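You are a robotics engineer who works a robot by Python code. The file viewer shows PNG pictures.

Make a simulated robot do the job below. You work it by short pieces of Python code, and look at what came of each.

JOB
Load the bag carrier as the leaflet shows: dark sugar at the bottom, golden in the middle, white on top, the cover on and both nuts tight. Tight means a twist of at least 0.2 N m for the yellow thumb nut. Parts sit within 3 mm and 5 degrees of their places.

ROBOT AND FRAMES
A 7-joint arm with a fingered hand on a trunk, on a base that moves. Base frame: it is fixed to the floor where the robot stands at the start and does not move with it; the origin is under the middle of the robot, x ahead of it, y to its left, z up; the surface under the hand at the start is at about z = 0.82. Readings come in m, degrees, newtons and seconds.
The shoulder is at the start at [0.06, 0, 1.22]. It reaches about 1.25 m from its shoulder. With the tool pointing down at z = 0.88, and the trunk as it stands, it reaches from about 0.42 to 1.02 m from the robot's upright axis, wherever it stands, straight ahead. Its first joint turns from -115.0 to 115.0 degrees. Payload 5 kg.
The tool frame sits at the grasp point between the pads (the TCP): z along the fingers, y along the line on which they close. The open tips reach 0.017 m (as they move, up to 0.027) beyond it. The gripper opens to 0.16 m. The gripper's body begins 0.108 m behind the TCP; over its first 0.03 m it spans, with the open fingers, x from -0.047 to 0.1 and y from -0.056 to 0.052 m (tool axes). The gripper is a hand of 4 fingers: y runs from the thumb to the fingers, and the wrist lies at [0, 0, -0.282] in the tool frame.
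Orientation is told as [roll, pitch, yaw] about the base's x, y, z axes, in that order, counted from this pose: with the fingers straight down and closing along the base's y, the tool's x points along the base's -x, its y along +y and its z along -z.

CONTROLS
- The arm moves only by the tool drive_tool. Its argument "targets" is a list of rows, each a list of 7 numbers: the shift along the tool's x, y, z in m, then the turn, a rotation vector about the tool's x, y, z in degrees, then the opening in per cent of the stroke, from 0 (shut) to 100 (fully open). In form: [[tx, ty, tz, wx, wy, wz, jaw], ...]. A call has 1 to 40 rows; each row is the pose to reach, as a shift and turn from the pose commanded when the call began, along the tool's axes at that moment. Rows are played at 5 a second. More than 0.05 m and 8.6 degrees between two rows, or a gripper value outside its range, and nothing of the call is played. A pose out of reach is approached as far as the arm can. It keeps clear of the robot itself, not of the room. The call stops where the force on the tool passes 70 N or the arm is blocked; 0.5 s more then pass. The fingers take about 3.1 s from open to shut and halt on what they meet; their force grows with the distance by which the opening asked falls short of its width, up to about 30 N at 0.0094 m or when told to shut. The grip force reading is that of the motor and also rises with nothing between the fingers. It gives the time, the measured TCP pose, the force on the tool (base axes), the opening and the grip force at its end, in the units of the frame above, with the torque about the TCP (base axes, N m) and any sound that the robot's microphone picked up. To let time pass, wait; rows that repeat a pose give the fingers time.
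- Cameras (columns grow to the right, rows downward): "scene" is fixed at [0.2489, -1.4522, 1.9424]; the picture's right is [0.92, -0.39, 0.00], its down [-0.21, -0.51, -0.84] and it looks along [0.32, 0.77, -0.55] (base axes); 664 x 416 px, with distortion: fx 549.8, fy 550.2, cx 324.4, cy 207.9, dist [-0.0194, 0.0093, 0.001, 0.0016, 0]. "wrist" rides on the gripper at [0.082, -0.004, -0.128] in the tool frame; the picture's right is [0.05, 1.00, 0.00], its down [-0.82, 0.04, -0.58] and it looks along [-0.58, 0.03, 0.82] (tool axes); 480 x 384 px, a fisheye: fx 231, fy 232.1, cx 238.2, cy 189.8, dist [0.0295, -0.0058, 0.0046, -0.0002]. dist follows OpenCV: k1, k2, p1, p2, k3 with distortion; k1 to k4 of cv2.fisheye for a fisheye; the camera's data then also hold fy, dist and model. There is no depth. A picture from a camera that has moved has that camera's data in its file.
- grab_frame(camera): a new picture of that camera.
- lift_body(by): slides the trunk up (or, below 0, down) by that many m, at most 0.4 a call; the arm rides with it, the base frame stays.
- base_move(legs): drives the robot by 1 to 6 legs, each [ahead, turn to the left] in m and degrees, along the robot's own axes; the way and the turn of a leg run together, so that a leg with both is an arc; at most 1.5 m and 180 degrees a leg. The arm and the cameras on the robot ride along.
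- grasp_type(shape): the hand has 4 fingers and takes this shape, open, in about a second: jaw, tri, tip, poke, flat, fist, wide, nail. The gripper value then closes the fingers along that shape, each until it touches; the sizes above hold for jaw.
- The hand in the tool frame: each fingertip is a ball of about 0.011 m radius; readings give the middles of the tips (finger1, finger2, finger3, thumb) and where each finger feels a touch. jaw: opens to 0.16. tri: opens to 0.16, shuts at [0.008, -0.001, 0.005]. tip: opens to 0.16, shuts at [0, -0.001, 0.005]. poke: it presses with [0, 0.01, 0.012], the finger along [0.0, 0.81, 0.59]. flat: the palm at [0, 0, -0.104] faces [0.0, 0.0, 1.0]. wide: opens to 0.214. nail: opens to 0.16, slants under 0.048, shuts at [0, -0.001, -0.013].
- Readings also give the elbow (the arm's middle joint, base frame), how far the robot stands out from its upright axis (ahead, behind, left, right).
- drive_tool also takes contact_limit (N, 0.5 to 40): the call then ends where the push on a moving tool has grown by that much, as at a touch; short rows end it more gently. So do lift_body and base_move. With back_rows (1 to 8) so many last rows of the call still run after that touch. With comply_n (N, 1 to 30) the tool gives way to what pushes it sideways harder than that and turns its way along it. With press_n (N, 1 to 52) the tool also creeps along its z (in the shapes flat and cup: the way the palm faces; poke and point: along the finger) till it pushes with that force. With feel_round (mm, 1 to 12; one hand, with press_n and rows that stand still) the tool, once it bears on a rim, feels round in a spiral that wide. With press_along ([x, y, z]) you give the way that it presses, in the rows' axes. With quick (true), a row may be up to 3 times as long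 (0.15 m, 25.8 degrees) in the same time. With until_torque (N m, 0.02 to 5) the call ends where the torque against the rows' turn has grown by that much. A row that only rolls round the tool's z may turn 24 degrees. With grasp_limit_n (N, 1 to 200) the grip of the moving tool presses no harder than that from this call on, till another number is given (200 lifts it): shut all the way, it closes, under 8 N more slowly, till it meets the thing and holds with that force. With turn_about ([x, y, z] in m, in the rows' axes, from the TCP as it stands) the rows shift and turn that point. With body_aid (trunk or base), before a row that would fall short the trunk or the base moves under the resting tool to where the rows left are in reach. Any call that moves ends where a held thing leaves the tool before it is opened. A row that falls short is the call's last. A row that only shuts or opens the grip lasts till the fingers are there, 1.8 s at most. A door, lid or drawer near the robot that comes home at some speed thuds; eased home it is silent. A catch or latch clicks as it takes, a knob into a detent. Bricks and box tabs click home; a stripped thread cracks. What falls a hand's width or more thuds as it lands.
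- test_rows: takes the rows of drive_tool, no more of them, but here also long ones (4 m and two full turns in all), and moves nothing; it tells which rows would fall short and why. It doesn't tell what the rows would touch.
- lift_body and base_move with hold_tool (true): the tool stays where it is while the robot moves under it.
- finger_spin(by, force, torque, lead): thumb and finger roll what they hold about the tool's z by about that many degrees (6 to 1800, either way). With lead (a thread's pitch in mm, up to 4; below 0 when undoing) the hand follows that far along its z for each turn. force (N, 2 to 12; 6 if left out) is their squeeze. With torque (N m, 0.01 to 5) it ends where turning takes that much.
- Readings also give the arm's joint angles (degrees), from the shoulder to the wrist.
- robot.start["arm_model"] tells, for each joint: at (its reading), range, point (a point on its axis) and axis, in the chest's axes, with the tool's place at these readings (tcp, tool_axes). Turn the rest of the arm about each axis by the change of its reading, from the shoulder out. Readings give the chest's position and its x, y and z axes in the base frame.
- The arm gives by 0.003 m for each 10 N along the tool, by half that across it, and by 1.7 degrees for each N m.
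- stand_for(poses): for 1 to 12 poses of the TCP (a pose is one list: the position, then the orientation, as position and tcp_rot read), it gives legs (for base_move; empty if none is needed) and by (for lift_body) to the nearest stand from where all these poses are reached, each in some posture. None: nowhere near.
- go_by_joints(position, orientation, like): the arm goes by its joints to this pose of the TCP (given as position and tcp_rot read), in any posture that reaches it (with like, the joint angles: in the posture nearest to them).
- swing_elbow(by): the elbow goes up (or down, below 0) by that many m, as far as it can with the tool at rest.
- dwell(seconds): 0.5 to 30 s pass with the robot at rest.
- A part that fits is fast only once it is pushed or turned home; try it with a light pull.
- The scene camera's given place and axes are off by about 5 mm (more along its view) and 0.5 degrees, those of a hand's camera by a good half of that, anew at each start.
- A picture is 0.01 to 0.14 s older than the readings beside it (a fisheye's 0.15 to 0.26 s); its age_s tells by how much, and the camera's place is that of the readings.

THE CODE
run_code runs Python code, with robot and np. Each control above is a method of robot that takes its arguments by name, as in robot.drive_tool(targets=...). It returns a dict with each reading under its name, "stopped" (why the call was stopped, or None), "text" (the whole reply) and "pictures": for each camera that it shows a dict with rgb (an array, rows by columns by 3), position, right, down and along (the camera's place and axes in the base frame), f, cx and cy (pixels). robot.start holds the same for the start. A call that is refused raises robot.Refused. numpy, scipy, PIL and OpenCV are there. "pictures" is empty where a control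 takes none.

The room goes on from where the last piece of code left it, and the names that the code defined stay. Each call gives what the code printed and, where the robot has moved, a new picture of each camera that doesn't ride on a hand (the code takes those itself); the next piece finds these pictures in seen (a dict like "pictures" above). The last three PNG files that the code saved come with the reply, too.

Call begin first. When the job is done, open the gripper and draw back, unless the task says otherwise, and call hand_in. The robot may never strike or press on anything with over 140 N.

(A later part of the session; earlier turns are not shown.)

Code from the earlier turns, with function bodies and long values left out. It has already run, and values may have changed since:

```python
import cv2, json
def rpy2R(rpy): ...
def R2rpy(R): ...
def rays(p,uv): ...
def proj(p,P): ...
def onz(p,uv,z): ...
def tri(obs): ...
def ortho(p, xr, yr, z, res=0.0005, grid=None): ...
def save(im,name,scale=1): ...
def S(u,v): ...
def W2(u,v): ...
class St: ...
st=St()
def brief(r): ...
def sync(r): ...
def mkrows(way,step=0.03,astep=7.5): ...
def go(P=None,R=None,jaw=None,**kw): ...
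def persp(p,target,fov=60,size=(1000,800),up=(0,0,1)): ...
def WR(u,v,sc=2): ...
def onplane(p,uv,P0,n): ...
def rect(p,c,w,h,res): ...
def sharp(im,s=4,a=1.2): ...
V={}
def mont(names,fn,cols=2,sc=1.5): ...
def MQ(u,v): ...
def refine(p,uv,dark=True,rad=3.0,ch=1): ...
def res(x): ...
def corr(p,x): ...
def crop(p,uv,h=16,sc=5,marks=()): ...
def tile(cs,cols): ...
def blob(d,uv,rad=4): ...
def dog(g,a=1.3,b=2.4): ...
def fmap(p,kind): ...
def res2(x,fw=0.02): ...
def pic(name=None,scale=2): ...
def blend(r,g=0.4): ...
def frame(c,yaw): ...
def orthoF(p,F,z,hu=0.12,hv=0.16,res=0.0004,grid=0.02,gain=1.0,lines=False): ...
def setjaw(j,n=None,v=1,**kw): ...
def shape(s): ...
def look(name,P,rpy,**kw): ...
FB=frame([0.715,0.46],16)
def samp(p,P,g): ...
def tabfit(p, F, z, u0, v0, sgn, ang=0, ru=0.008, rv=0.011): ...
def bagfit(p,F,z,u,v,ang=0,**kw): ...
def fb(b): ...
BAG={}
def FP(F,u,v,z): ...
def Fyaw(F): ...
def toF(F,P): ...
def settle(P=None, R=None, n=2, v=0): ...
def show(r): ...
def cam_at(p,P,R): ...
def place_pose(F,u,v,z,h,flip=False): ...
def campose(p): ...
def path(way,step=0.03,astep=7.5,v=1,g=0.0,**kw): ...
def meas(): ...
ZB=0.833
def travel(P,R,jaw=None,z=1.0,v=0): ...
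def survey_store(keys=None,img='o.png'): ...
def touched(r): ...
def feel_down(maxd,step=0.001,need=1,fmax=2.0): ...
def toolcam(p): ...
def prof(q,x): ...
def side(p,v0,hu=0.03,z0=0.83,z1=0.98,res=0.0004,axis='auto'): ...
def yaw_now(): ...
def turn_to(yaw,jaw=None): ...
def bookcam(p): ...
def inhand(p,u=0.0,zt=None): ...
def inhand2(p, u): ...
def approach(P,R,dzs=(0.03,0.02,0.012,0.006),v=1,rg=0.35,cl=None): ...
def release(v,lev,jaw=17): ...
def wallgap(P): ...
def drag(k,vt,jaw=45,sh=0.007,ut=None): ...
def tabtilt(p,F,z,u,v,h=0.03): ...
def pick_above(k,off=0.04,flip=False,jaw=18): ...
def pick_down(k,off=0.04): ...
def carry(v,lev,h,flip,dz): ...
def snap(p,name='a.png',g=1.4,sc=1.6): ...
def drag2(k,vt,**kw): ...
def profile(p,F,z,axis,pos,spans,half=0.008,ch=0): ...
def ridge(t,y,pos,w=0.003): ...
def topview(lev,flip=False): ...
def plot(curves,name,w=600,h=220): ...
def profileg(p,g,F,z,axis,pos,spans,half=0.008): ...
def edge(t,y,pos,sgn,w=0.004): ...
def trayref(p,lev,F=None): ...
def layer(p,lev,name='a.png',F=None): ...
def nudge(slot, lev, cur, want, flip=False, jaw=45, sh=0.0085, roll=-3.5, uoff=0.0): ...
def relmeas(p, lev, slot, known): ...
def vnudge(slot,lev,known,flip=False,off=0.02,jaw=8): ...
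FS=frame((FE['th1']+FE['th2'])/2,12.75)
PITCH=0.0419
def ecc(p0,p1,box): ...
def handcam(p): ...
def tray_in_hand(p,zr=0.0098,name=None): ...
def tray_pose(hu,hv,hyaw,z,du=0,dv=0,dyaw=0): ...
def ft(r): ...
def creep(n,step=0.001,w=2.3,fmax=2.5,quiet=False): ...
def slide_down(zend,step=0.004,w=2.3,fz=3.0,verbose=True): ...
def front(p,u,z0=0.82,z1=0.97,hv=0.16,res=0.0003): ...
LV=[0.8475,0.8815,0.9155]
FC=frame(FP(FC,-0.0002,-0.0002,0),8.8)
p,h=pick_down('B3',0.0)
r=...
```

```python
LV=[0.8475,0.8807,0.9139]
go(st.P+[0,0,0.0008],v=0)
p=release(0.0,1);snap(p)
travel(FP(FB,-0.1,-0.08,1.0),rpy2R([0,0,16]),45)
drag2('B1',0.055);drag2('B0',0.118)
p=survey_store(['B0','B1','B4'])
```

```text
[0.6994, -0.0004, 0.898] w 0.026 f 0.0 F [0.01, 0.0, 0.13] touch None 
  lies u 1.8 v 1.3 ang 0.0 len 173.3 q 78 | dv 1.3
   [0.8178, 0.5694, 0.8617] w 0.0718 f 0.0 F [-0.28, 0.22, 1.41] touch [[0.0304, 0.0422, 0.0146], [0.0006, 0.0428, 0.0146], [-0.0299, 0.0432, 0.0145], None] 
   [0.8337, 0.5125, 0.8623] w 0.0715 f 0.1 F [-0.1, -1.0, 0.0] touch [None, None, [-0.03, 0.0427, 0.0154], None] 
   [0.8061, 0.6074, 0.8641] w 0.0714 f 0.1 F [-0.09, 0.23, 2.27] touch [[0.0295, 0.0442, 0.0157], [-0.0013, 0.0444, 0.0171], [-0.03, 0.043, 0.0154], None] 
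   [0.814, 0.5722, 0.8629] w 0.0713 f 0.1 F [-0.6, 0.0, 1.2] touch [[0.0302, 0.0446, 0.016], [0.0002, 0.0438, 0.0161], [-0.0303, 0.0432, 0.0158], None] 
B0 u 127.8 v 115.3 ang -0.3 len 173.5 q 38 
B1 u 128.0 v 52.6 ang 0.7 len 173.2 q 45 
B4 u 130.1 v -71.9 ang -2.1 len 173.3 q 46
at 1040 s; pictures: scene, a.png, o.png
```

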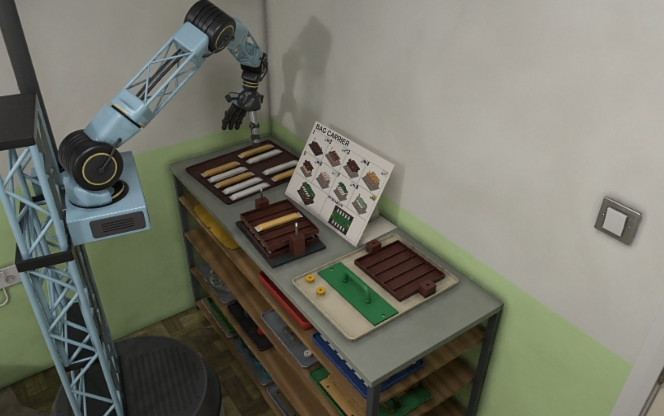

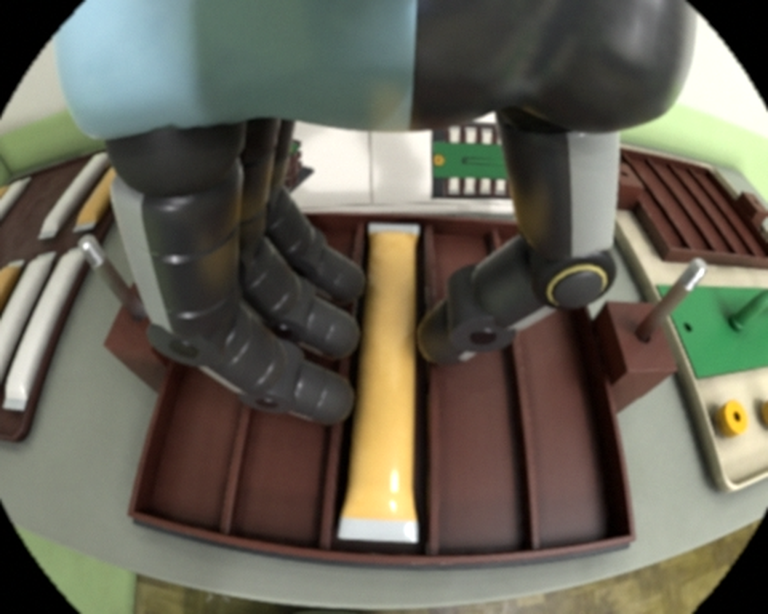

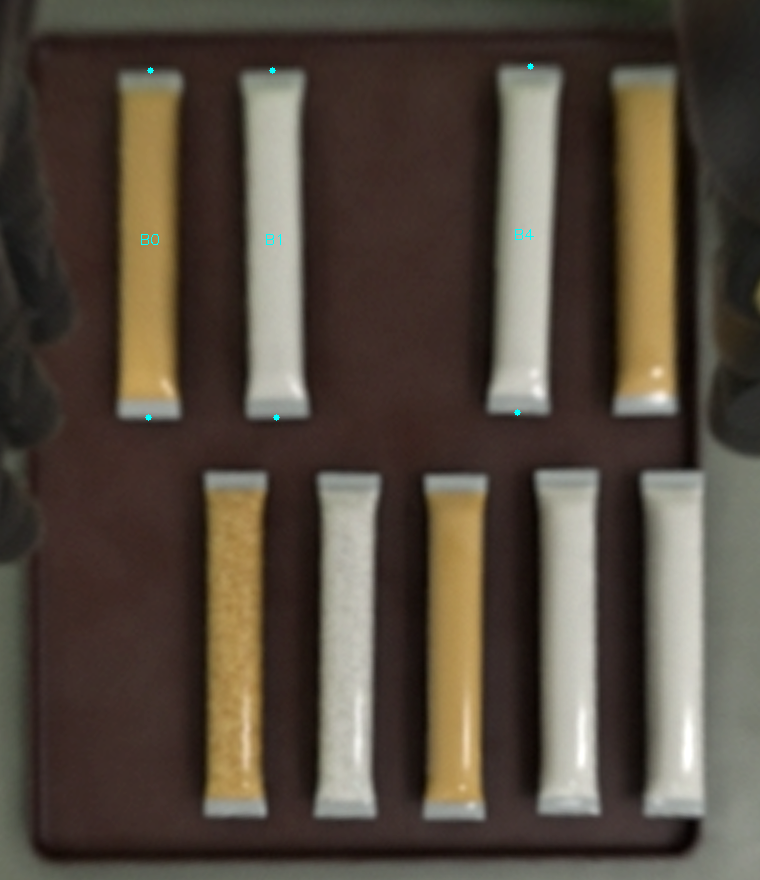

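```python
def do_bag(k,slot,lev,flip,img='a.png'):
    off={0:0.0,1:0.025,2:0.04}[abs(slot)]
    p=pick_above(k,off,flip);p,h=pick_down(k,off)
    if h[4]<10 or abs(h[0]-off)>0.005 or abs(h[1])>0.003 or abs(h[2])>2: snap(p,img);raise RuntimeError('odd pose in hand')
    h=h.copy()
    if off: h[0]-=0.001
    p=carry(slot*PITCH,lev,h,flip,{0:0.0195,1:0.0238,2:0.0212}[abs(slot)])
    if st.last['grip_width']<0.018: snap(p,img);raise RuntimeError('bag lost')
    p=release(slot*PITCH,lev,17);snap(p,img)
do_bag('B0',-2,1,False,'a.png')
do_bag('F1',2,1,True,'b.png')
```

```text
sees B0 u 126.8 v 116.6 ang -0.2 len 173.3 q 44
  sees B0 u 127.3 v 116.8 ang -0.2 len 173.5 q 47
   [0.7669, 0.597, 0.8435] w 0.0297 f 0.0 F [0.2, 0.2, -0.1] touch None 
   [0.7659, 0.5952, 0.8425] w 0.0228 f 4.6 F [0.11, 0.02, 0.01] touch [[0.0303, 0.0119, 0.0083], [0.0004, 0.0124, 0.0079], [-0.0305, 0.0122, 0.0087], [-0.0003, -0.0133, 0.006]] 
   [0.7646, 0.5956, 0.8917] w 0.0228 f 5.2 F [-0.11, -0.12, -0.46] touch [[0.0302, 0.0117, 0.0077], [0.0009, 0.0124, 0.0075], [-0.0294, 0.0122, 0.0082], [0.0001, -0.0139, 0.0054]] 
  in hand u 38.2 v -0.8 ang 0.3 len 171.2 q 26 zt 9.8
   [0.6756, -0.0879, 0.9015] w 0.0216 f 5.3 F [0.48, -0.09, 0.2] touch [[0.0305, 0.0116, 0.0099], [0.0003, 0.0126, 0.0093], [-0.0301, 0.012, 0.0093], [0.0007, -0.0149, 0.0079]] 
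  off [-0.   0.7 -0.2] [0.  0.1 8.4]
   [0.6755, -0.088, 0.9014] w 0.0268 f 0.0 F [-0.33, 0.1, 0.54] touch None 
  lies u 1.6 v -82.4 ang -0.4 len 173.0 q 68 | dv 1.4
  sees F1 u -75.1 v 72.5 ang -0.0 len 173.3 q 54
  sees F1 u -76.6 v 73.1 ang 0.2 len 175.0 q 45
   [0.6623, 0.5221, 0.8437] w 0.0292 f 0.0 F [-0.4, -0.3, 1.1] touch None 
   [0.6624, 0.5221, 0.8439] w 0.0225 f 5.1 F [0.04, -0.1, 0.49] touch [[0.0302, 0.0125, 0.0086], [-0.0001, 0.0123, 0.0083], [-0.0307, 0.0126, 0.0081], [-0.0003, -0.0133, 0.0065]] 
   [0.6606, 0.5196, 0.8898] w 0.0225 f 4.8 F [-0.01, 0.01, -0.65] touch [[0.0299, 0.0129, 0.0075], [-0.0005, 0.0137, 0.0091], [-0.0302, 0.0134, 0.0088], [0.0002, -0.0124, 0.0068]] 
  in hand u 40.1 v 0.0 ang 0.0 len 171.5 q 34 zt 10.7
   [0.726, 0.088, 0.9026] w 0.0224 f 5.0 F [0.24, -0.14, -0.57] touch [[0.0299, 0.0125, 0.0078], [0.0007, 0.0128, 0.008], [-0.0298, 0.013, 0.0074], [0.0007, -0.0144, 0.0066]] 
  off [1.  0.1 0.9] [   0.2   -0.  -171.2]
   [0.726, 0.088, 0.9027] w 0.0257 f 0.0 F [0.12, -0.08, 0.18] touch None 
  lies u -0.2 v 82.4 ang 0.6 len 173.5 q 45 | dv -1.4
at 1116 s; pictures: scene, a.png, b.png
```

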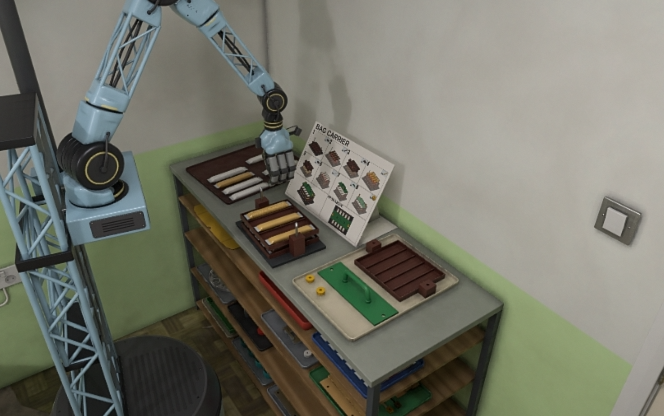

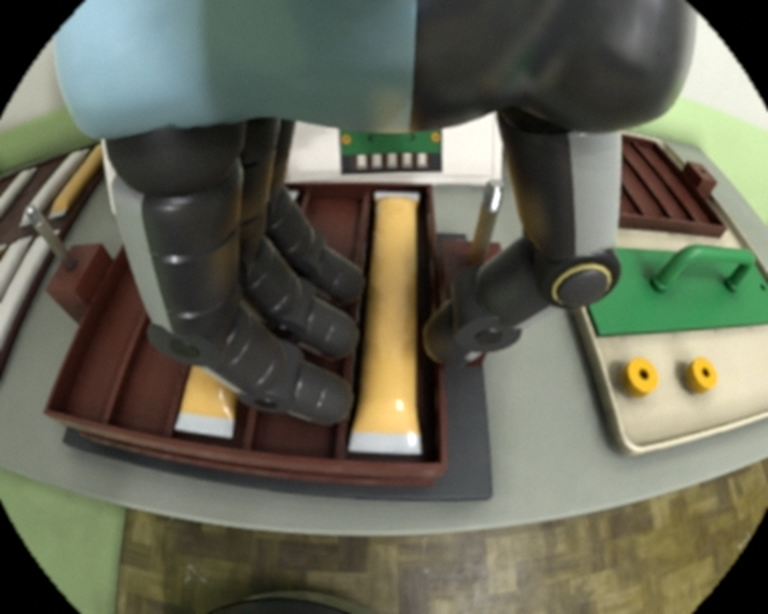

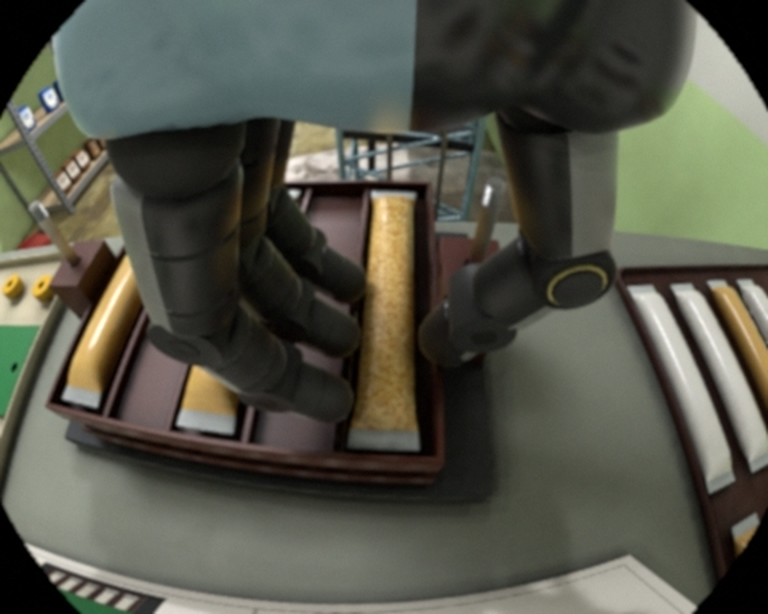

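```python
def dragL(k,vt,jaw=45,sh=0.009):
    b=BAG[k];half=jaw*0.0008;R=rpy2R([-2.5,0,16+b[2]-180]);a=np.radians(b[2]);o=-sh+(half+0.010)
    P=FP(FB,b[0]-o*np.sin(a),b[1]+o*np.cos(a),0.8665)
    travel(P+[0,0,0.025],R,jaw,z=0.92)
    if abs(st.last['grip_width']-jaw*0.0016)>0.003: setjaw(jaw,8,v=0)
    approach(P,R,(0.015,0.006,0),v=0,cl=4)
    r=feel_down(0.009,need=1,fmax=1.2)
    go(st.P-[0,0,0.0006],v=0);r=robot.dwell(seconds=0.5);show(r)
    r=go(FP(FB,b[0],vt+o,st.P[2]),rpy2R([-2.5,0,-164]),step=0.004,v=0,contact_limit=8);show(r)
    go(st.P+[0,0,0.025],step=0.01,v=0)
    BAG[k][1]=vt+0.002;BAG[k][2]=0
travel(FP(FB,-0.1,-0.05,1.0),rpy2R([0,0,-164]),45)
dragL('F2',0.10);dragL('F3',0.02);dragL('B4',-0.012);dragL('B6',-0.075)
go(FP(FB,0.08,0.0,1.0),rpy2R([0,0,-164]),v=0);setjaw(80,8,v=0);Pm,Rm,p,r=meas()
save(orthoF(p,frame(FP(FB,0.03,0,0),16),ZB,0.22,0.19,gain=1.3,res=0.0005,grid=None),'o.png')
for k in BAG:
    b=BAG[k];print(k,fb(bagfit(p,FB,ZB,b[0],b[1],b[2])))
```

```text
[0.6316, 0.4919, 0.8619] w 0.0716 f 0.1 F [0.35, -0.11, 1.97] touch [None, [0.0002, 0.0411, 0.0147], [-0.0317, 0.0443, 0.0162], None] 
   [0.6053, 0.5716, 0.862] w 0.0716 f 0.1 F [0.5, -0.1, 0.5] touch [None, None, [-0.0293, 0.0421, 0.0154], None] 
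   [0.6456, 0.4406, 0.8627] w 0.0713 f 0.1 F [0.12, 0.06, 2.4] touch [[0.0296, 0.0425, 0.0142], [-0.0012, 0.0439, 0.0166], [-0.0302, 0.0423, 0.0143], None] 
   [0.6298, 0.4962, 0.8621] w 0.0712 f 0.0 F [-0.1, -1.1, 0.3] touch [[0.0309, 0.0441, 0.0154], None, None, None] 
   [0.8488, 0.462, 0.8603] w 0.0717 f 0.1 F [0.48, -0.57, 0.84] touch [None, None, [-0.0294, 0.0406, 0.0138], None] 
   [0.831, 0.5194, 0.8606] w 0.0712 f 0.1 F [-0.6, -0.4, 1.0] touch [[0.0297, 0.0399, 0.0146], None, None, None] 
   [0.8624, 0.4053, 0.8614] w 0.0713 f 0.1 F [-0.13, -0.5, 0.86] touch [None, [-0.0005, 0.0393, 0.0139], None, None] 
   [0.8478, 0.4589, 0.8612] w 0.0714 f 0.0 F [-0.5, -1.2, 0.1] touch [None, None, [-0.0285, 0.041, 0.0142], None] 
F2 u -77.1 v 101.8 ang 0.3 len 173.8 q 44
F3 u -76.8 v 22.5 ang -0.3 len 174.0 q 38
F4 u -73.6 v -91.5 ang 0.3 len 173.5 q 39
F7 u -74.2 v -144.6 ang 0.7 len 174.0 q 25
B1 u 124.7 v 54.2 ang 0.8 len 171.8 q 53
B4 u 126.9 v -8.5 ang -0.7 len 171.5 q 61
B6 u 125.6 v -70.9 ang -0.4 len 171.5 q 53
at 1190 s; pictures: scene, o.png
```

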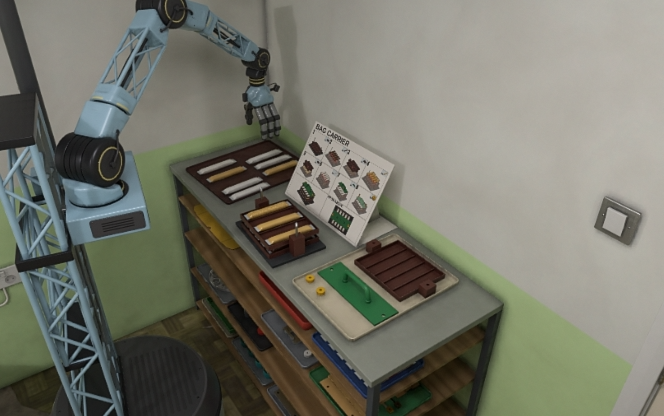

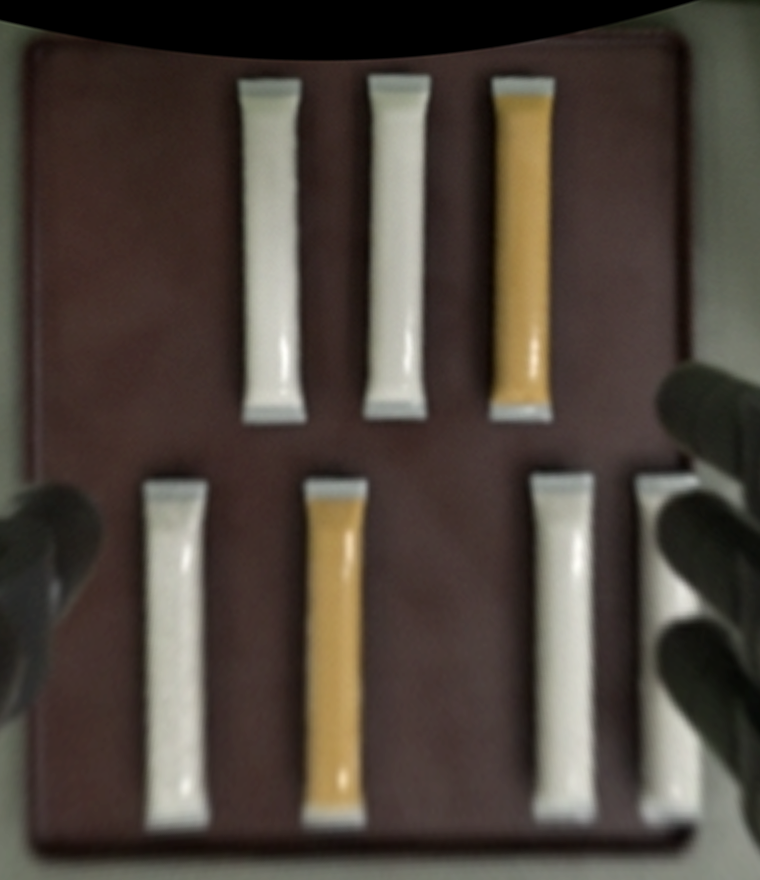

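```python
BAG['B6'][:3]=[0.1275,-0.0715,-0.4];BAG['B4'][:3]=[0.1285,-0.009,-0.7]
do_bag('F3',1,1,True,'b.png')
do_bag('B6',-1,1,False,'c.png')
pb=topview(1);o2=layer(pb,1,'a.png')
```

```text
sees F3 u -76.0 v 21.4 ang -0.2 len 173.5 q 55
  sees F3 u -75.6 v 21.6 ang -0.4 len 172.8 q 53
   [0.6592, 0.4682, 0.844] w 0.0299 f 0.0 F [-0.4, 0.9, -1.3] touch None 
   [0.6592, 0.4682, 0.8439] w 0.0228 f 4.9 F [0.1, -0.25, 0.4] touch [[0.0303, 0.0114, 0.0073], [-0.0002, 0.0119, 0.0084], [-0.03, 0.0126, 0.0082], [-0.0001, -0.0135, 0.0051]] 
   [0.6596, 0.468, 0.8907] w 0.0227 f 5.0 F [-0.09, -0.06, -0.27] touch [[0.0304, 0.0119, 0.0077], [0.0, 0.0122, 0.0075], [-0.0299, 0.0119, 0.0075], [0.0002, -0.0138, 0.0064]] 
  in hand u 24.0 v -1.1 ang 0.1 len 171.2 q 45 zt 11.1
   [0.7147, 0.0433, 0.9041] w 0.0219 f 5.2 F [0.09, -0.19, -0.59] touch [[0.0299, 0.0119, 0.0093], [0.0006, 0.0124, 0.0093], [-0.0296, 0.0115, 0.0082], [-0.0005, -0.0135, 0.0064]] 
  off [-0.9  0.  -0.2] [   0.1   -0.3 -171.2]
   [0.7148, 0.0433, 0.9044] w 0.0263 f 0.0 F [-0.11, 0.19, 0.13] touch None 
  lies u -1.4 v 41.1 ang -0.2 len 173.8 q 60 | dv -0.8
  sees B6 u 128.4 v -70.5 ang -0.6 len 172.0 q 55
  sees B6 u 128.6 v -69.5 ang -0.7 len 173.5 q 47
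   [0.8322, 0.4227, 0.8442] w 0.0267 f 0.0 F [0.0, 0.3, 0.3] touch None 
   [0.8323, 0.4228, 0.844] w 0.0208 f 5.2 F [-0.07, -0.01, 0.28] touch [[0.0301, 0.0121, 0.0085], [-0.0009, 0.0125, 0.0087], [-0.03, 0.012, 0.0092], [-0.0005, -0.0138, 0.0068]] 
   [0.8324, 0.4219, 0.8915] w 0.0208 f 5.1 F [-0.21, 0.18, -0.65] touch [[0.0293, 0.0117, 0.0091], [-0.0003, 0.0121, 0.0087], [-0.0297, 0.0115, 0.0093], [0.0002, -0.0138, 0.0064]] 
  in hand u 24.9 v -1.4 ang -0.1 len 171.2 q 26 zt 10.5
   [0.684, -0.0446, 0.9033] w 0.0203 f 4.9 F [0.1, 0.01, -0.24] touch [[0.0301, 0.0118, 0.0077], [-0.0003, 0.0116, 0.0097], [-0.03, 0.0129, 0.0092], [-0.0001, -0.0136, 0.0066]] 
  off [ 1.3 -0.  -1.1] [-0.   0.1  8.6]
   [0.6839, -0.0446, 0.9036] w 0.0252 f 0.0 F [-0.04, -0.04, 0.25] touch None 
  lies u 2.0 v -40.8 ang 0.1 len 173.0 q 76 | dv 1.1
 dividers dv [-0.5  0.1  0.2  0.6] lugs u [ 0.  -0.1]
  slot   83: du 1.5 dv 0.3 ang 0.7 len 172.3 q 73
  slot   41: du 0.7 dv -0.5 ang -0.2 len 172.2 q 73
  slot    0: du 0.8 dv 1.7 ang -0.7 len 172.3 q 73
  slot  -41: du 0.3 dv 0.7 ang 0.2 len 172.3 q 76
  slot  -83: du -0.1 dv -0.8 ang 0.2 len 172.3 q 80
at 1269 s; pictures: scene, b.png, c.png, a.png
```

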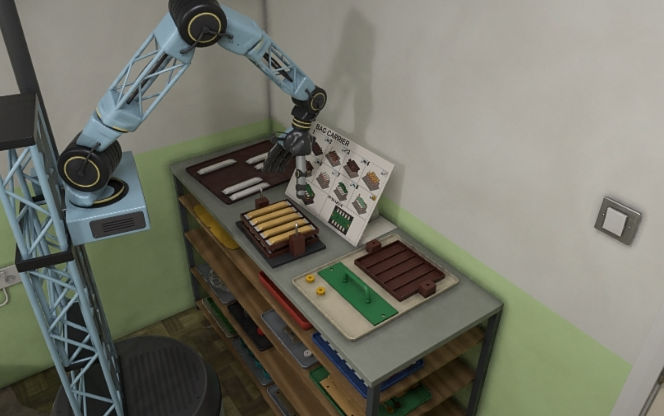

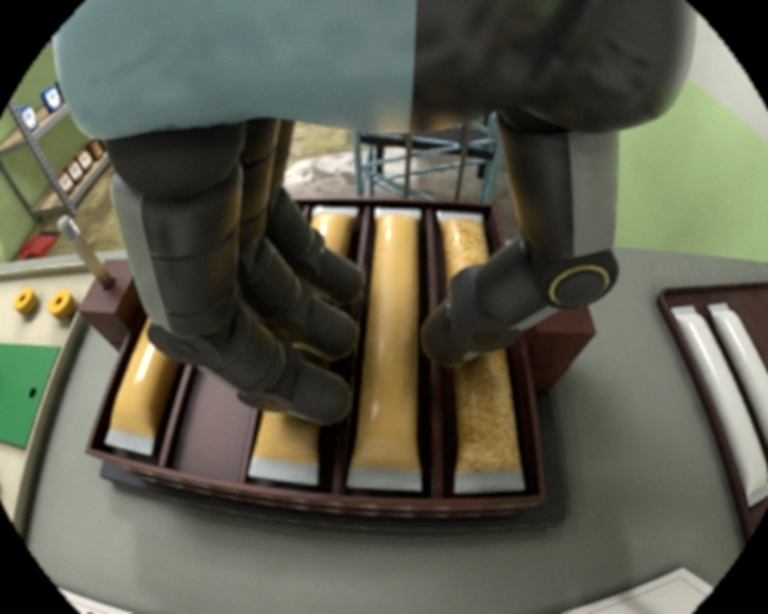

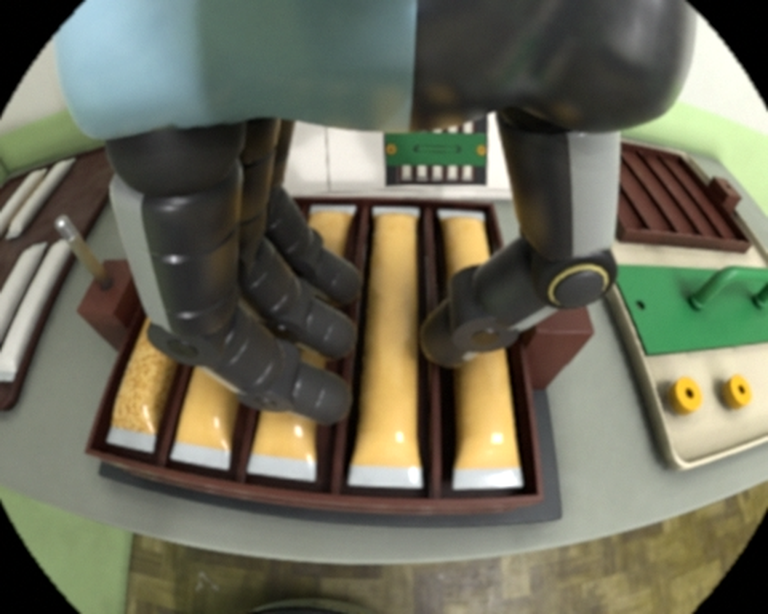

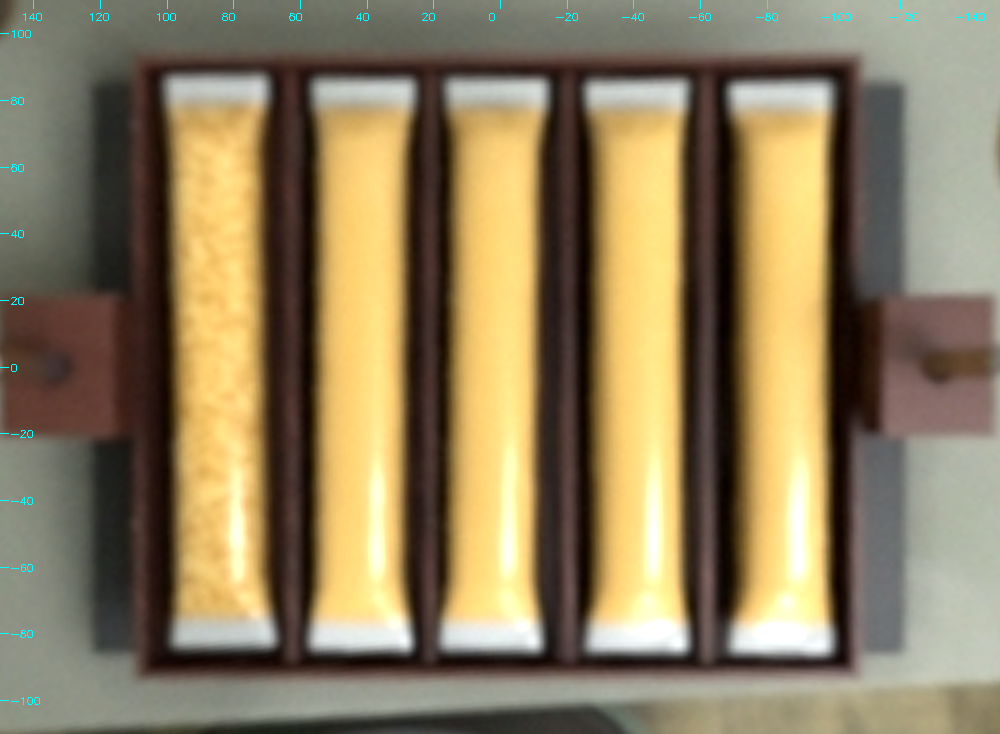

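```python
known=o2.copy()
p=vnudge(0,1,known,flip=False,off=0.0)
pb=topview(1);o2=layer(pb,1,None)
```

```text
[0.7007, 0.0028, 0.901] w 0.0132 f 0.1 F [-0.08, -0.39, 2.69] touch [[0.0295, 0.0115, 0.0143], [-0.0002, 0.0111, 0.0144], None, [0.0002, -0.0122, 0.0132]] 
   now [ 0.2  2.2 -0.4] q 70 (4, 2) [0, 1, 3] 2.69
   now [-0.3  1.2 -0.2] q 79 (4, 2) [0, 1, 2, 3] 3.54
   now [-0.3 -0.8 -0.2] q 76 (4, 2) [0, 1, 2, 3] 3.02
   now [-0.1 -0.5 -0.2] q 76 (4, 2) [1, 2, 3] 1.49
   left at [ 2.  -0.4 -0.4]
 dividers dv [-1.  -0.7 -0.4 -0. ] lugs u [-0.  -0.1]
  slot   83: du 1.4 dv 0.4 ang 0.7 len 172.2 q 74
  slot   41: du 0.5 dv -0.5 ang -0.2 len 172.5 q 75
  slot    0: du 0.2 dv -0.5 ang -0.3 len 172.3 q 74
  slot  -41: du 0.3 dv 0.5 ang 0.2 len 172.3 q 79
  slot  -83: du -0.1 dv -1.1 ang 0.1 len 172.2 q 82
at 1301 s; pictures: scene
```

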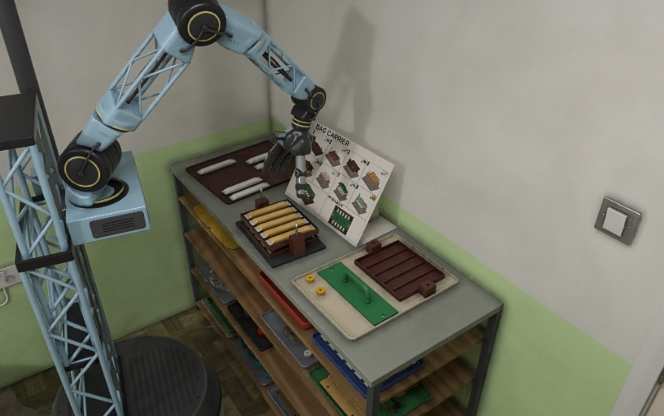

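```python
go([0.68,-0.05,1.05],rpy2R([0,0,8.8]),v=0)
go([0.76,-0.25,1.05],rpy2R([0,0,-30]),100,v=0)
go([0.84,-0.33,1.03],rpy2R([0,0,-77.25]),100,v=0)
shape('wide');setjaw(96,4,v=0)
Rs=rpy2R([0,0,-77.25])
r=go(FP(FS,-0.04,0,1.0),Rs,v=0);r=go(FP(FS,0,0,1.0),Rs,v=0,contact_limit=4,step=0.005);show(r)
p=approach(FP(FS,0,0,0.875),Rs,(0.10,0.06,0.04,0.025,0.01,0),v=1,cl=4);ps2=p
snap(p)
save(orthoF(bookcam(p),FS,0.8425,0.15,0.17,gain=1.5,res=0.0003,grid=0.02),'b.png')
q=bookcam(p);uv,s=blob(fmap(p,'th'),proj(q,FP(FS,0,-0.124,0.859))[0],5);print(s,toF(FS,onz(q,[uv],0.8595)[0]))
print([[round(1e3*(ridge(*profile(q,FS,0.8375,'v',k*PITCH,[sp]),k*PITCH,0.0045)-k*PITCH),1) for sp in ((0.035,0.075),(-0.075,-0.035))] for k in (1.5,0.5,-0.5,-1.5)])
```

```text
[0.9859, -0.3189, 0.9994] w 0.2076 f 0.1 F [-0.2, -0.1, -0.6] touch None 
  err [-0.4  0.3  0.5] [-0.11  0.01  0.23]
  err [ 0.8  0.4 -1.2] [-0.07 -0.04  0.27]
  err [-1.3 -0.4 -0.5] [-0.11 -0.02  0.24]
  err [-0.2  1.8  1.5] [-0.16  0.06 -0.22]
  err [-0.2  0.7  0.3] [-0.15  0.07 -0.19]
  err [-0.3  0.4  1.9] [-0.18  0.09 -0.19]
20.87548871311852 [ 0.0013 -0.1196  0.8595]
[[np.float64(0.7), np.float64(0.6)], [np.float64(1.8), np.float64(1.5)], [np.float64(2.3), np.float64(2.1)], [np.float64(2.9), np.float64(2.7)]]
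at 1323 s; pictures: scene, a.png, b.png
```

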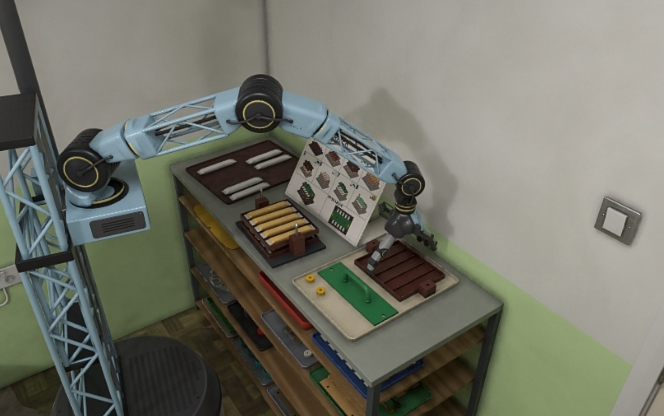

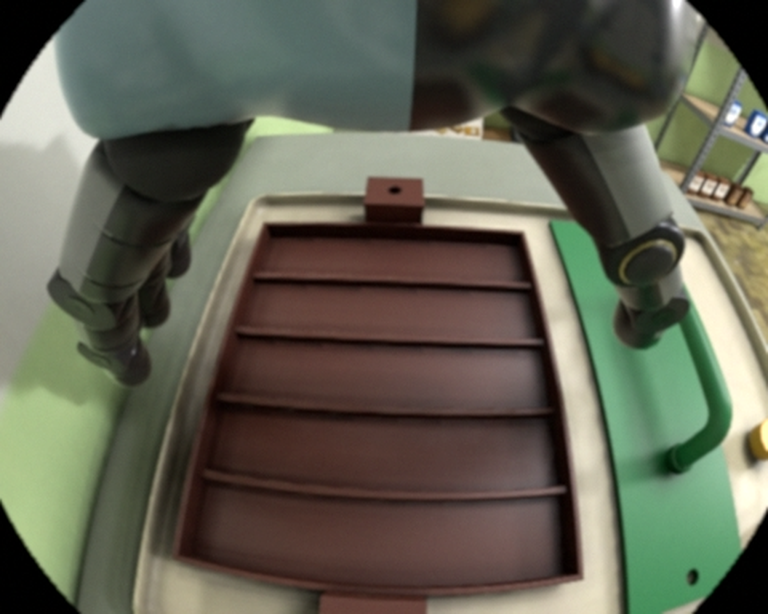

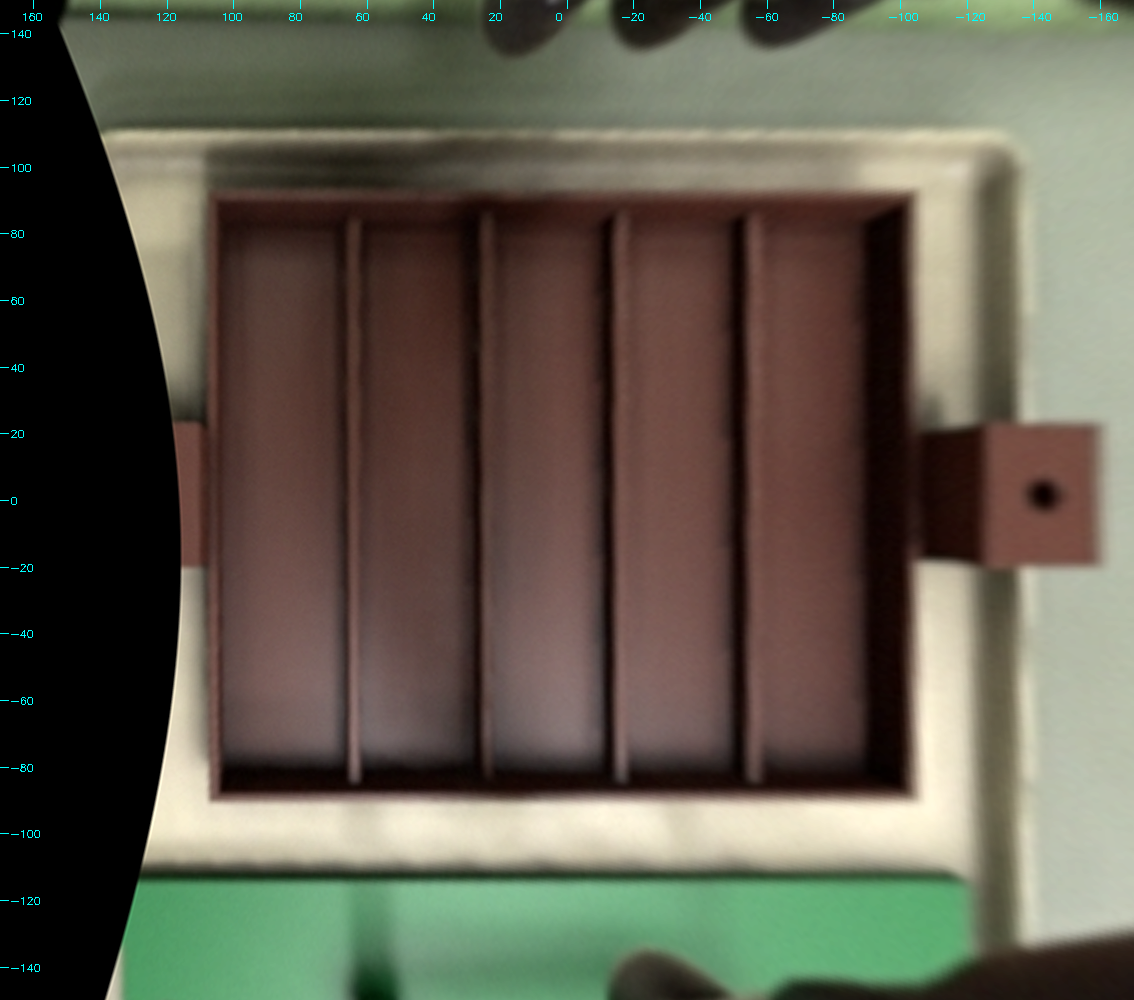

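```python
Rs=rpy2R([0,0,12.75-90]);P=FP(FS,0.0030,0.0003,0.8345)
r=setjaw(91,3,v=0);print(r['grip_width'],r['fingertips'])
go(P+[0,0,0.028],Rs,v=0)
r=go(P+[0,0,0.006],Rs,step=0.002,contact_limit=3,v=0);show(r)
if not r['stopped']:
    r=go(P,Rs,step=0.001,contact_limit=3,v=0);r=robot.dwell(seconds=0.5);show(r)
    r=setjaw(70,10,v=0,grasp_limit_n=8);show(r);print(r['fingertips'])
p=pic();snap(p)
```

```text
0.194 [[0.0302, 0.1084, -0.0048], [-0.0003, 0.1075, -0.0049], [-0.0299, 0.1073, -0.005], [0.0007, -0.1103, -0.0068]]
   [0.9888, -0.3187, 0.841] w 0.194 f 0.0 F [-0.6, 0.2, 2.0] touch [[0.0295, 0.1091, 0.0057], [-0.0001, 0.1089, 0.0054], [-0.0308, 0.1087, 0.0052], None] 
   [0.9863, -0.3194, 0.8392] w 0.1942 f 0.2 F [-0.53, -0.86, 2.81] touch [[0.0295, 0.1105, 0.0045], [0.0003, 0.1097, 0.0043], [-0.0297, 0.1098, 0.0034], None] 
   [0.9873, -0.319, 0.8409] w 0.1797 f 8.0 F [-1.05, -0.18, 7.36] touch [[0.0309, 0.0987, 0.0025], [-0.0001, 0.1038, 0.0052], [-0.0305, 0.0953, 0.0016], [0.0002, -0.0928, 0.0]] 
[[0.0303, 0.1014, 0.0006], [-0.0003, 0.1009, -0.0002], [-0.0301, 0.1015, -0.0004], [-0.0002, -0.1026, -0.002]]
at 1332 s; pictures: scene, a.png
```

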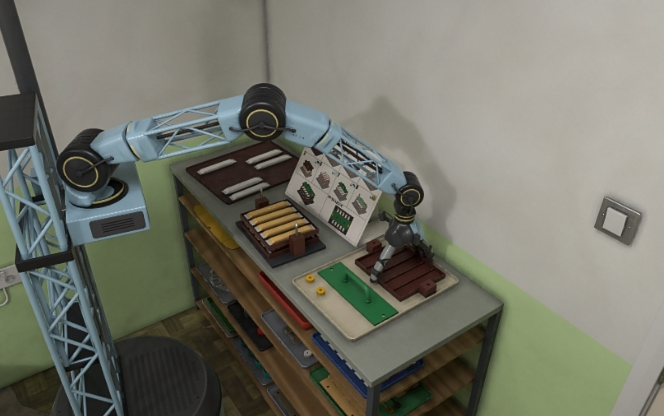

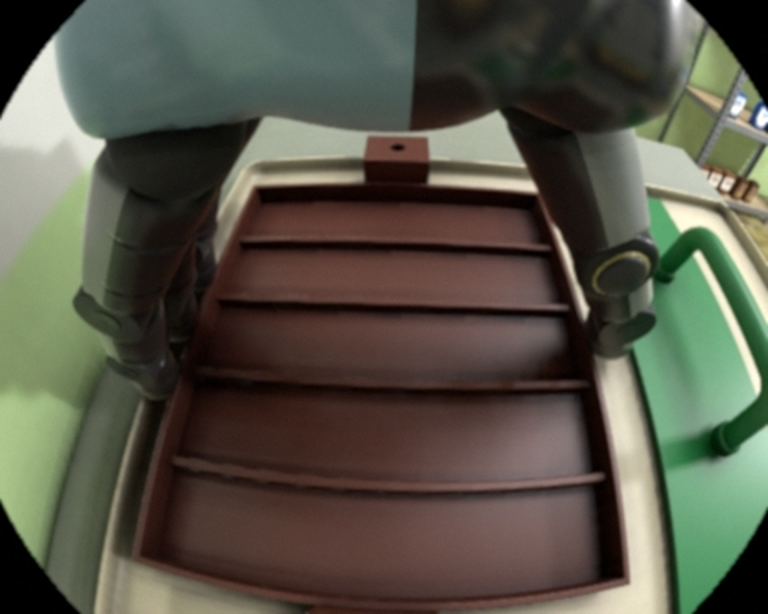

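```python
r=go(st.P+[0,0,0.0035],step=0.001,v=0);r=robot.dwell(seconds=0.5);show(r)
r=go(st.P-FS[1]*0.008,step=0.001,v=0,contact_limit=6);r=robot.dwell(seconds=0.5);show(r)
r=setjaw(89,5,v=0);show(r);print(r['fingertips'])
for i in range(7):
    r=go(st.P-[0,0,0.001],v=0);r=robot.dwell(seconds=0.5)
    if r['mean force'][2]>1.0 or r['position'][2]<0.8345: break
show(r);snap(pic())
```

```text
[0.9874, -0.3193, 0.8432] w 0.1763 f 8.4 F [-0.4, 0.63, 1.83] touch [[0.0306, 0.0947, 0.0019], [-0.0003, 0.0978, 0.0036], [-0.0297, 0.0958, 0.0032], [0.0002, -0.0931, 0.0013]] 
   [0.9796, -0.3215, 0.8438] w 0.1772 f 7.7 F [0.75, 0.31, 2.41] touch [[0.0306, 0.092, 0.0013], [0.0001, 0.0923, 0.0008], [-0.0296, 0.0914, 0.0011], [-0.0001, -0.094, 0.0008]] 
   [0.9797, -0.3199, 0.8418] w 0.1905 f 0.0 F [0.24, 0.09, 0.5] touch None 
[[0.0306, 0.1054, -0.0025], [0.0006, 0.1056, -0.0029], [-0.0304, 0.1059, -0.0049], [-0.0007, -0.1081, -0.0064]]
   [0.979, -0.3201, 0.8357] w 0.1906 f 0.1 F [-0.05, 0.05, -0.25] touch None
at 1345 s; pictures: scene, a.png
```

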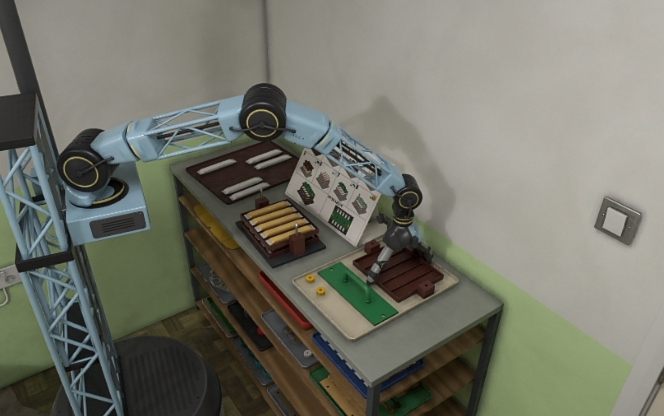

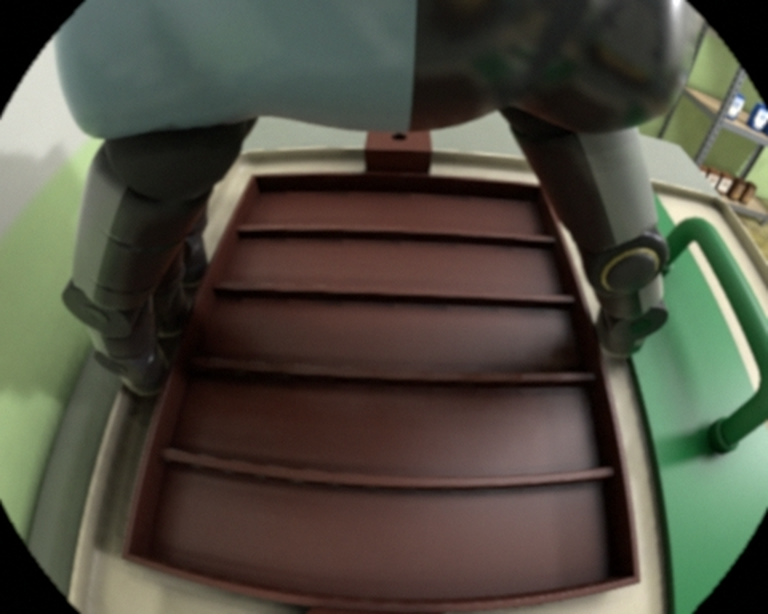

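```python
r=setjaw(70,10,v=0,grasp_limit_n=8);show(r)
r=setjaw(70,6,v=0,grasp_limit_n=24);show(r);print(r['fingertips'])
r=go(st.P+[0,0,0.012],step=0.002,v=0);r=robot.dwell(seconds=1.5);show(r)
r=go(st.P+[0,0,0.03],step=0.005,v=0);r=robot.dwell(seconds=2);show(r)
t=np.array([x for x in r['touch'] if x is not None])
if len(t)==4 and t[:,2].max()<-0.002:
    r=go([st.P[0],st.P[1],1.0],step=0.012,v=0);r=go(FP(FS,-0.19,0.0,1.0),step=0.015,v=0);r=robot.dwell(seconds=1);show(r)
    zr=-np.mean([x[2] for x in r['touch']]);print(zr)
    p=pic();E,D=tray_in_hand(p,zr,name='b.png');p_t3=p
```

```text
[0.9793, -0.3204, 0.836] w 0.1847 f 7.9 F [-0.91, -0.31, 1.89] touch [[0.0296, 0.0933, -0.0055], [0.0005, 0.0926, -0.0062], [-0.0306, 0.0927, -0.0061], [0.0, -0.0933, -0.0057]] 
   [0.9796, -0.3203, 0.8364] w 0.1846 f 24.1 F [-0.55, -0.54, 2.51] touch [[0.03, 0.092, -0.0055], [0.0, 0.0916, -0.0056], [-0.0292, 0.091, -0.0054], [-0.0001, -0.0946, -0.0045]] 
[[0.0299, 0.1019, -0.0011], [-0.0004, 0.1017, -0.0011], [-0.0293, 0.1023, -0.0003], [-0.0003, -0.1042, -0.0028]]
   [0.9802, -0.3206, 0.8463] w 0.1842 f 24.0 F [-0.09, 0.02, -2.33] touch [[0.0305, 0.0927, -0.0055], [-0.0002, 0.0911, -0.0064], [-0.0297, 0.0932, -0.0065], [-0.0001, -0.0941, -0.0055]] 
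   [0.9795, -0.3213, 0.8748] w 0.1843 f 24.0 F [0.11, 0.08, -2.4] touch [[0.0303, 0.0914, -0.0055], [-0.0001, 0.0924, -0.0054], [-0.0295, 0.092, -0.0058], [0.0, -0.095, -0.0052]] 
   [0.7976, -0.3611, 0.9986] w 0.1822 f 23.5 F [0.03, -0.32, -2.42] touch [[0.0304, 0.0913, -0.0046], [-0.0001, 0.0921, -0.0047], [-0.0301, 0.0919, -0.0052], [0.0002, -0.0947, -0.004]] 
0.004625
 edges {(1, 1): np.float64(91.9), (1, -1): np.float64(92.0), (-1, 1): np.float64(-93.3), (-1, -1): np.float64(-94.5)} 
 dividers [[0.8, 0.6], [1.5, 1.1], [1.9, 1.7], [1.5, 2.0]]
 yaw by edges [ 0.04 -0.57] by dividers [ 0.1   0.21  0.1  -0.26]
at 1363 s; pictures: scene, b.png
```

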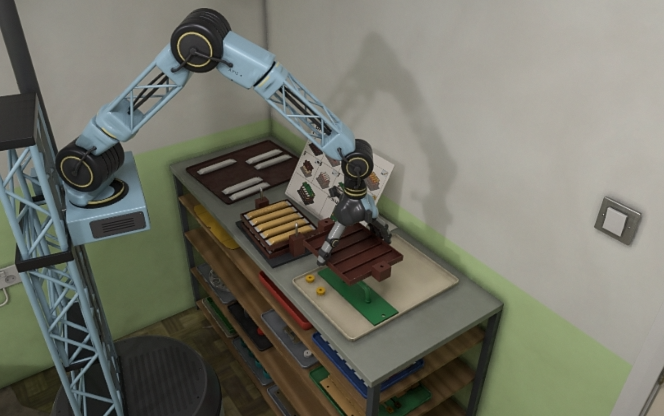

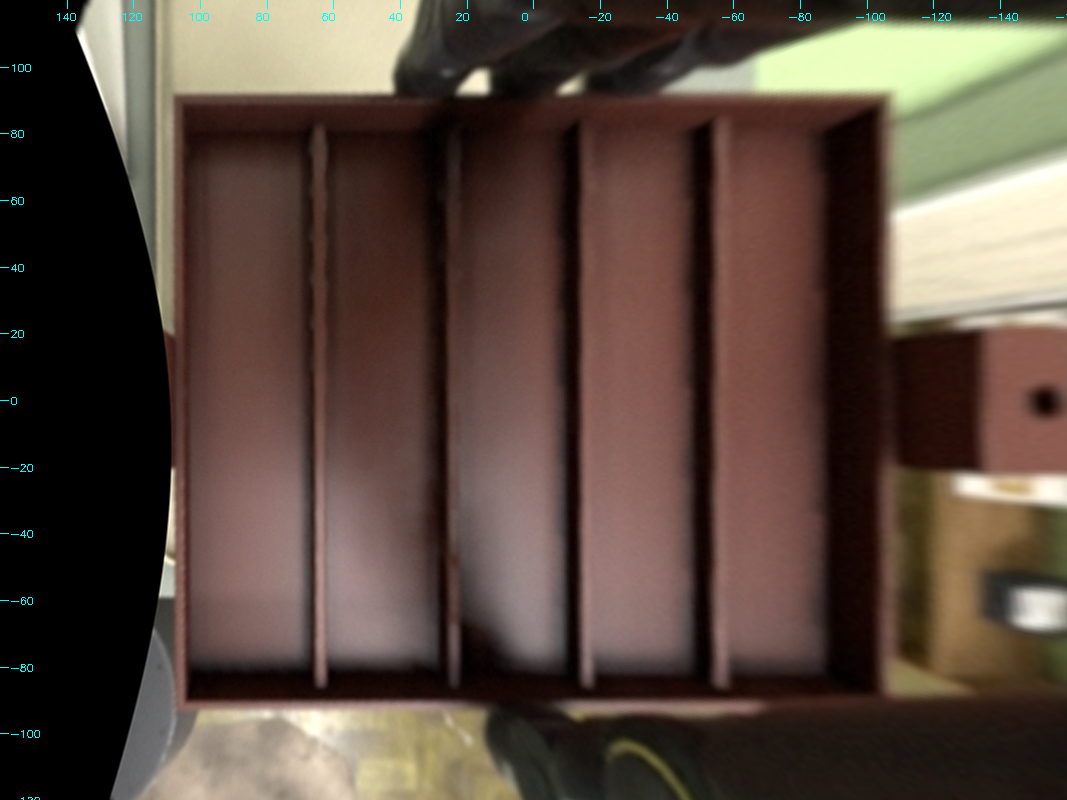

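```python
TH=(-0.0006,-0.0001,0.15)
P,R=tray_pose(*TH,0.971)
r=path([([0.72,-0.2,0.995],None,None),([P[0],P[1],0.995],R,None)],step=0.02,v=0);show(r)
p=approach(P,R,(0.02,0.014,0.009,0.004,0),v=1,rg=0.25,cl=4)
show(st.last)
ok=slide_down(0.957,0.002,fz=2.5)
if ok: ok=slide_down(0.922,0.009)
show(st.last)
```

```text
[0.7026, -0.0017, 0.9937] w 0.1838 f 23.7 F [-0.8, 0.2, -2.6] touch [[0.0297, 0.0926, -0.0048], [-0.0003, 0.0919, -0.0044], [-0.0298, 0.0923, -0.0056], [-0.0007, -0.0942, -0.0036]] 
  err [ 0.9 -1.5 -0.7] [0.18 0.16 0.03]
  err [0.7 0.9 1.1] [0.13 0.13 0.02]
  err [-0.7  1.2 -0.8] [0.17 0.16 0.04]
  err [ 0.6  0.4 -0.8] [0.11 0.23 0.06]
  err [-0.1 -0.9  0.2] [0.11 0.16 0.03]
   [0.6997, -0.0011, 0.9712] w 0.1831 f 23.6 F [-0.02, -0.16, -2.38] touch [[0.03, 0.0916, -0.0049], [0.0001, 0.0925, -0.0051], [-0.03, 0.0926, -0.0051], [-0.0002, -0.0944, -0.0036]] 
  cmd 0.9691 z 0.9677 F(u,v,z) [-0.1 -0.2 -2.2] T(u,v,z) [-0.02 -0.02 -0.01] 
  cmd 0.9671 z 0.9662 F(u,v,z) [ 0.3 -0.2 -2.4] T(u,v,z) [-0.02 -0.03 -0.01] 
  cmd 0.9651 z 0.9652 F(u,v,z) [-0.4 -0.2 -2.4] T(u,v,z) [ 0.02 -0.02  0.02] 
  cmd 0.9631 z 0.9626 F(u,v,z) [ 0.  -0.  -2.3] T(u,v,z) [-0.01 -0.02  0.03] 
  cmd 0.9611 z 0.9607 F(u,v,z) [ 0.4 -0.2 -2.1] T(u,v,z) [-0.   -0.01  0.05] 
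  cmd 0.9591 z 0.9587 F(u,v,z) [ 0.2 -0.  -2.2] T(u,v,z) [ 0.03 -0.   -0.01] 
  cmd 0.9571 z 0.9565 F(u,v,z) [ 0.2  0.3 -2.3] T(u,v,z) [ 0.01 -0.01  0.05] 
  cmd 0.9570 z 0.9565 F(u,v,z) [-0.  -0.2 -2.2] T(u,v,z) [ 0.01  0.02 -0.03] 
  cmd 0.9550 z 0.9551 F(u,v,z) [-0.2  0.4 -2.2] T(u,v,z) [-0.03 -0.04  0.01] STOP
   [0.7017, -0.0005, 0.9551] w 0.1837 f 24.5 F [-0.29, 0.36, -2.22] touch [[0.0294, 0.0919, -0.0044], [0.0, 0.0915, -0.005], [-0.0304, 0.0922, -0.0053], [0.0008, -0.0944, -0.0035]]
at 1385 s; pictures: scene
```

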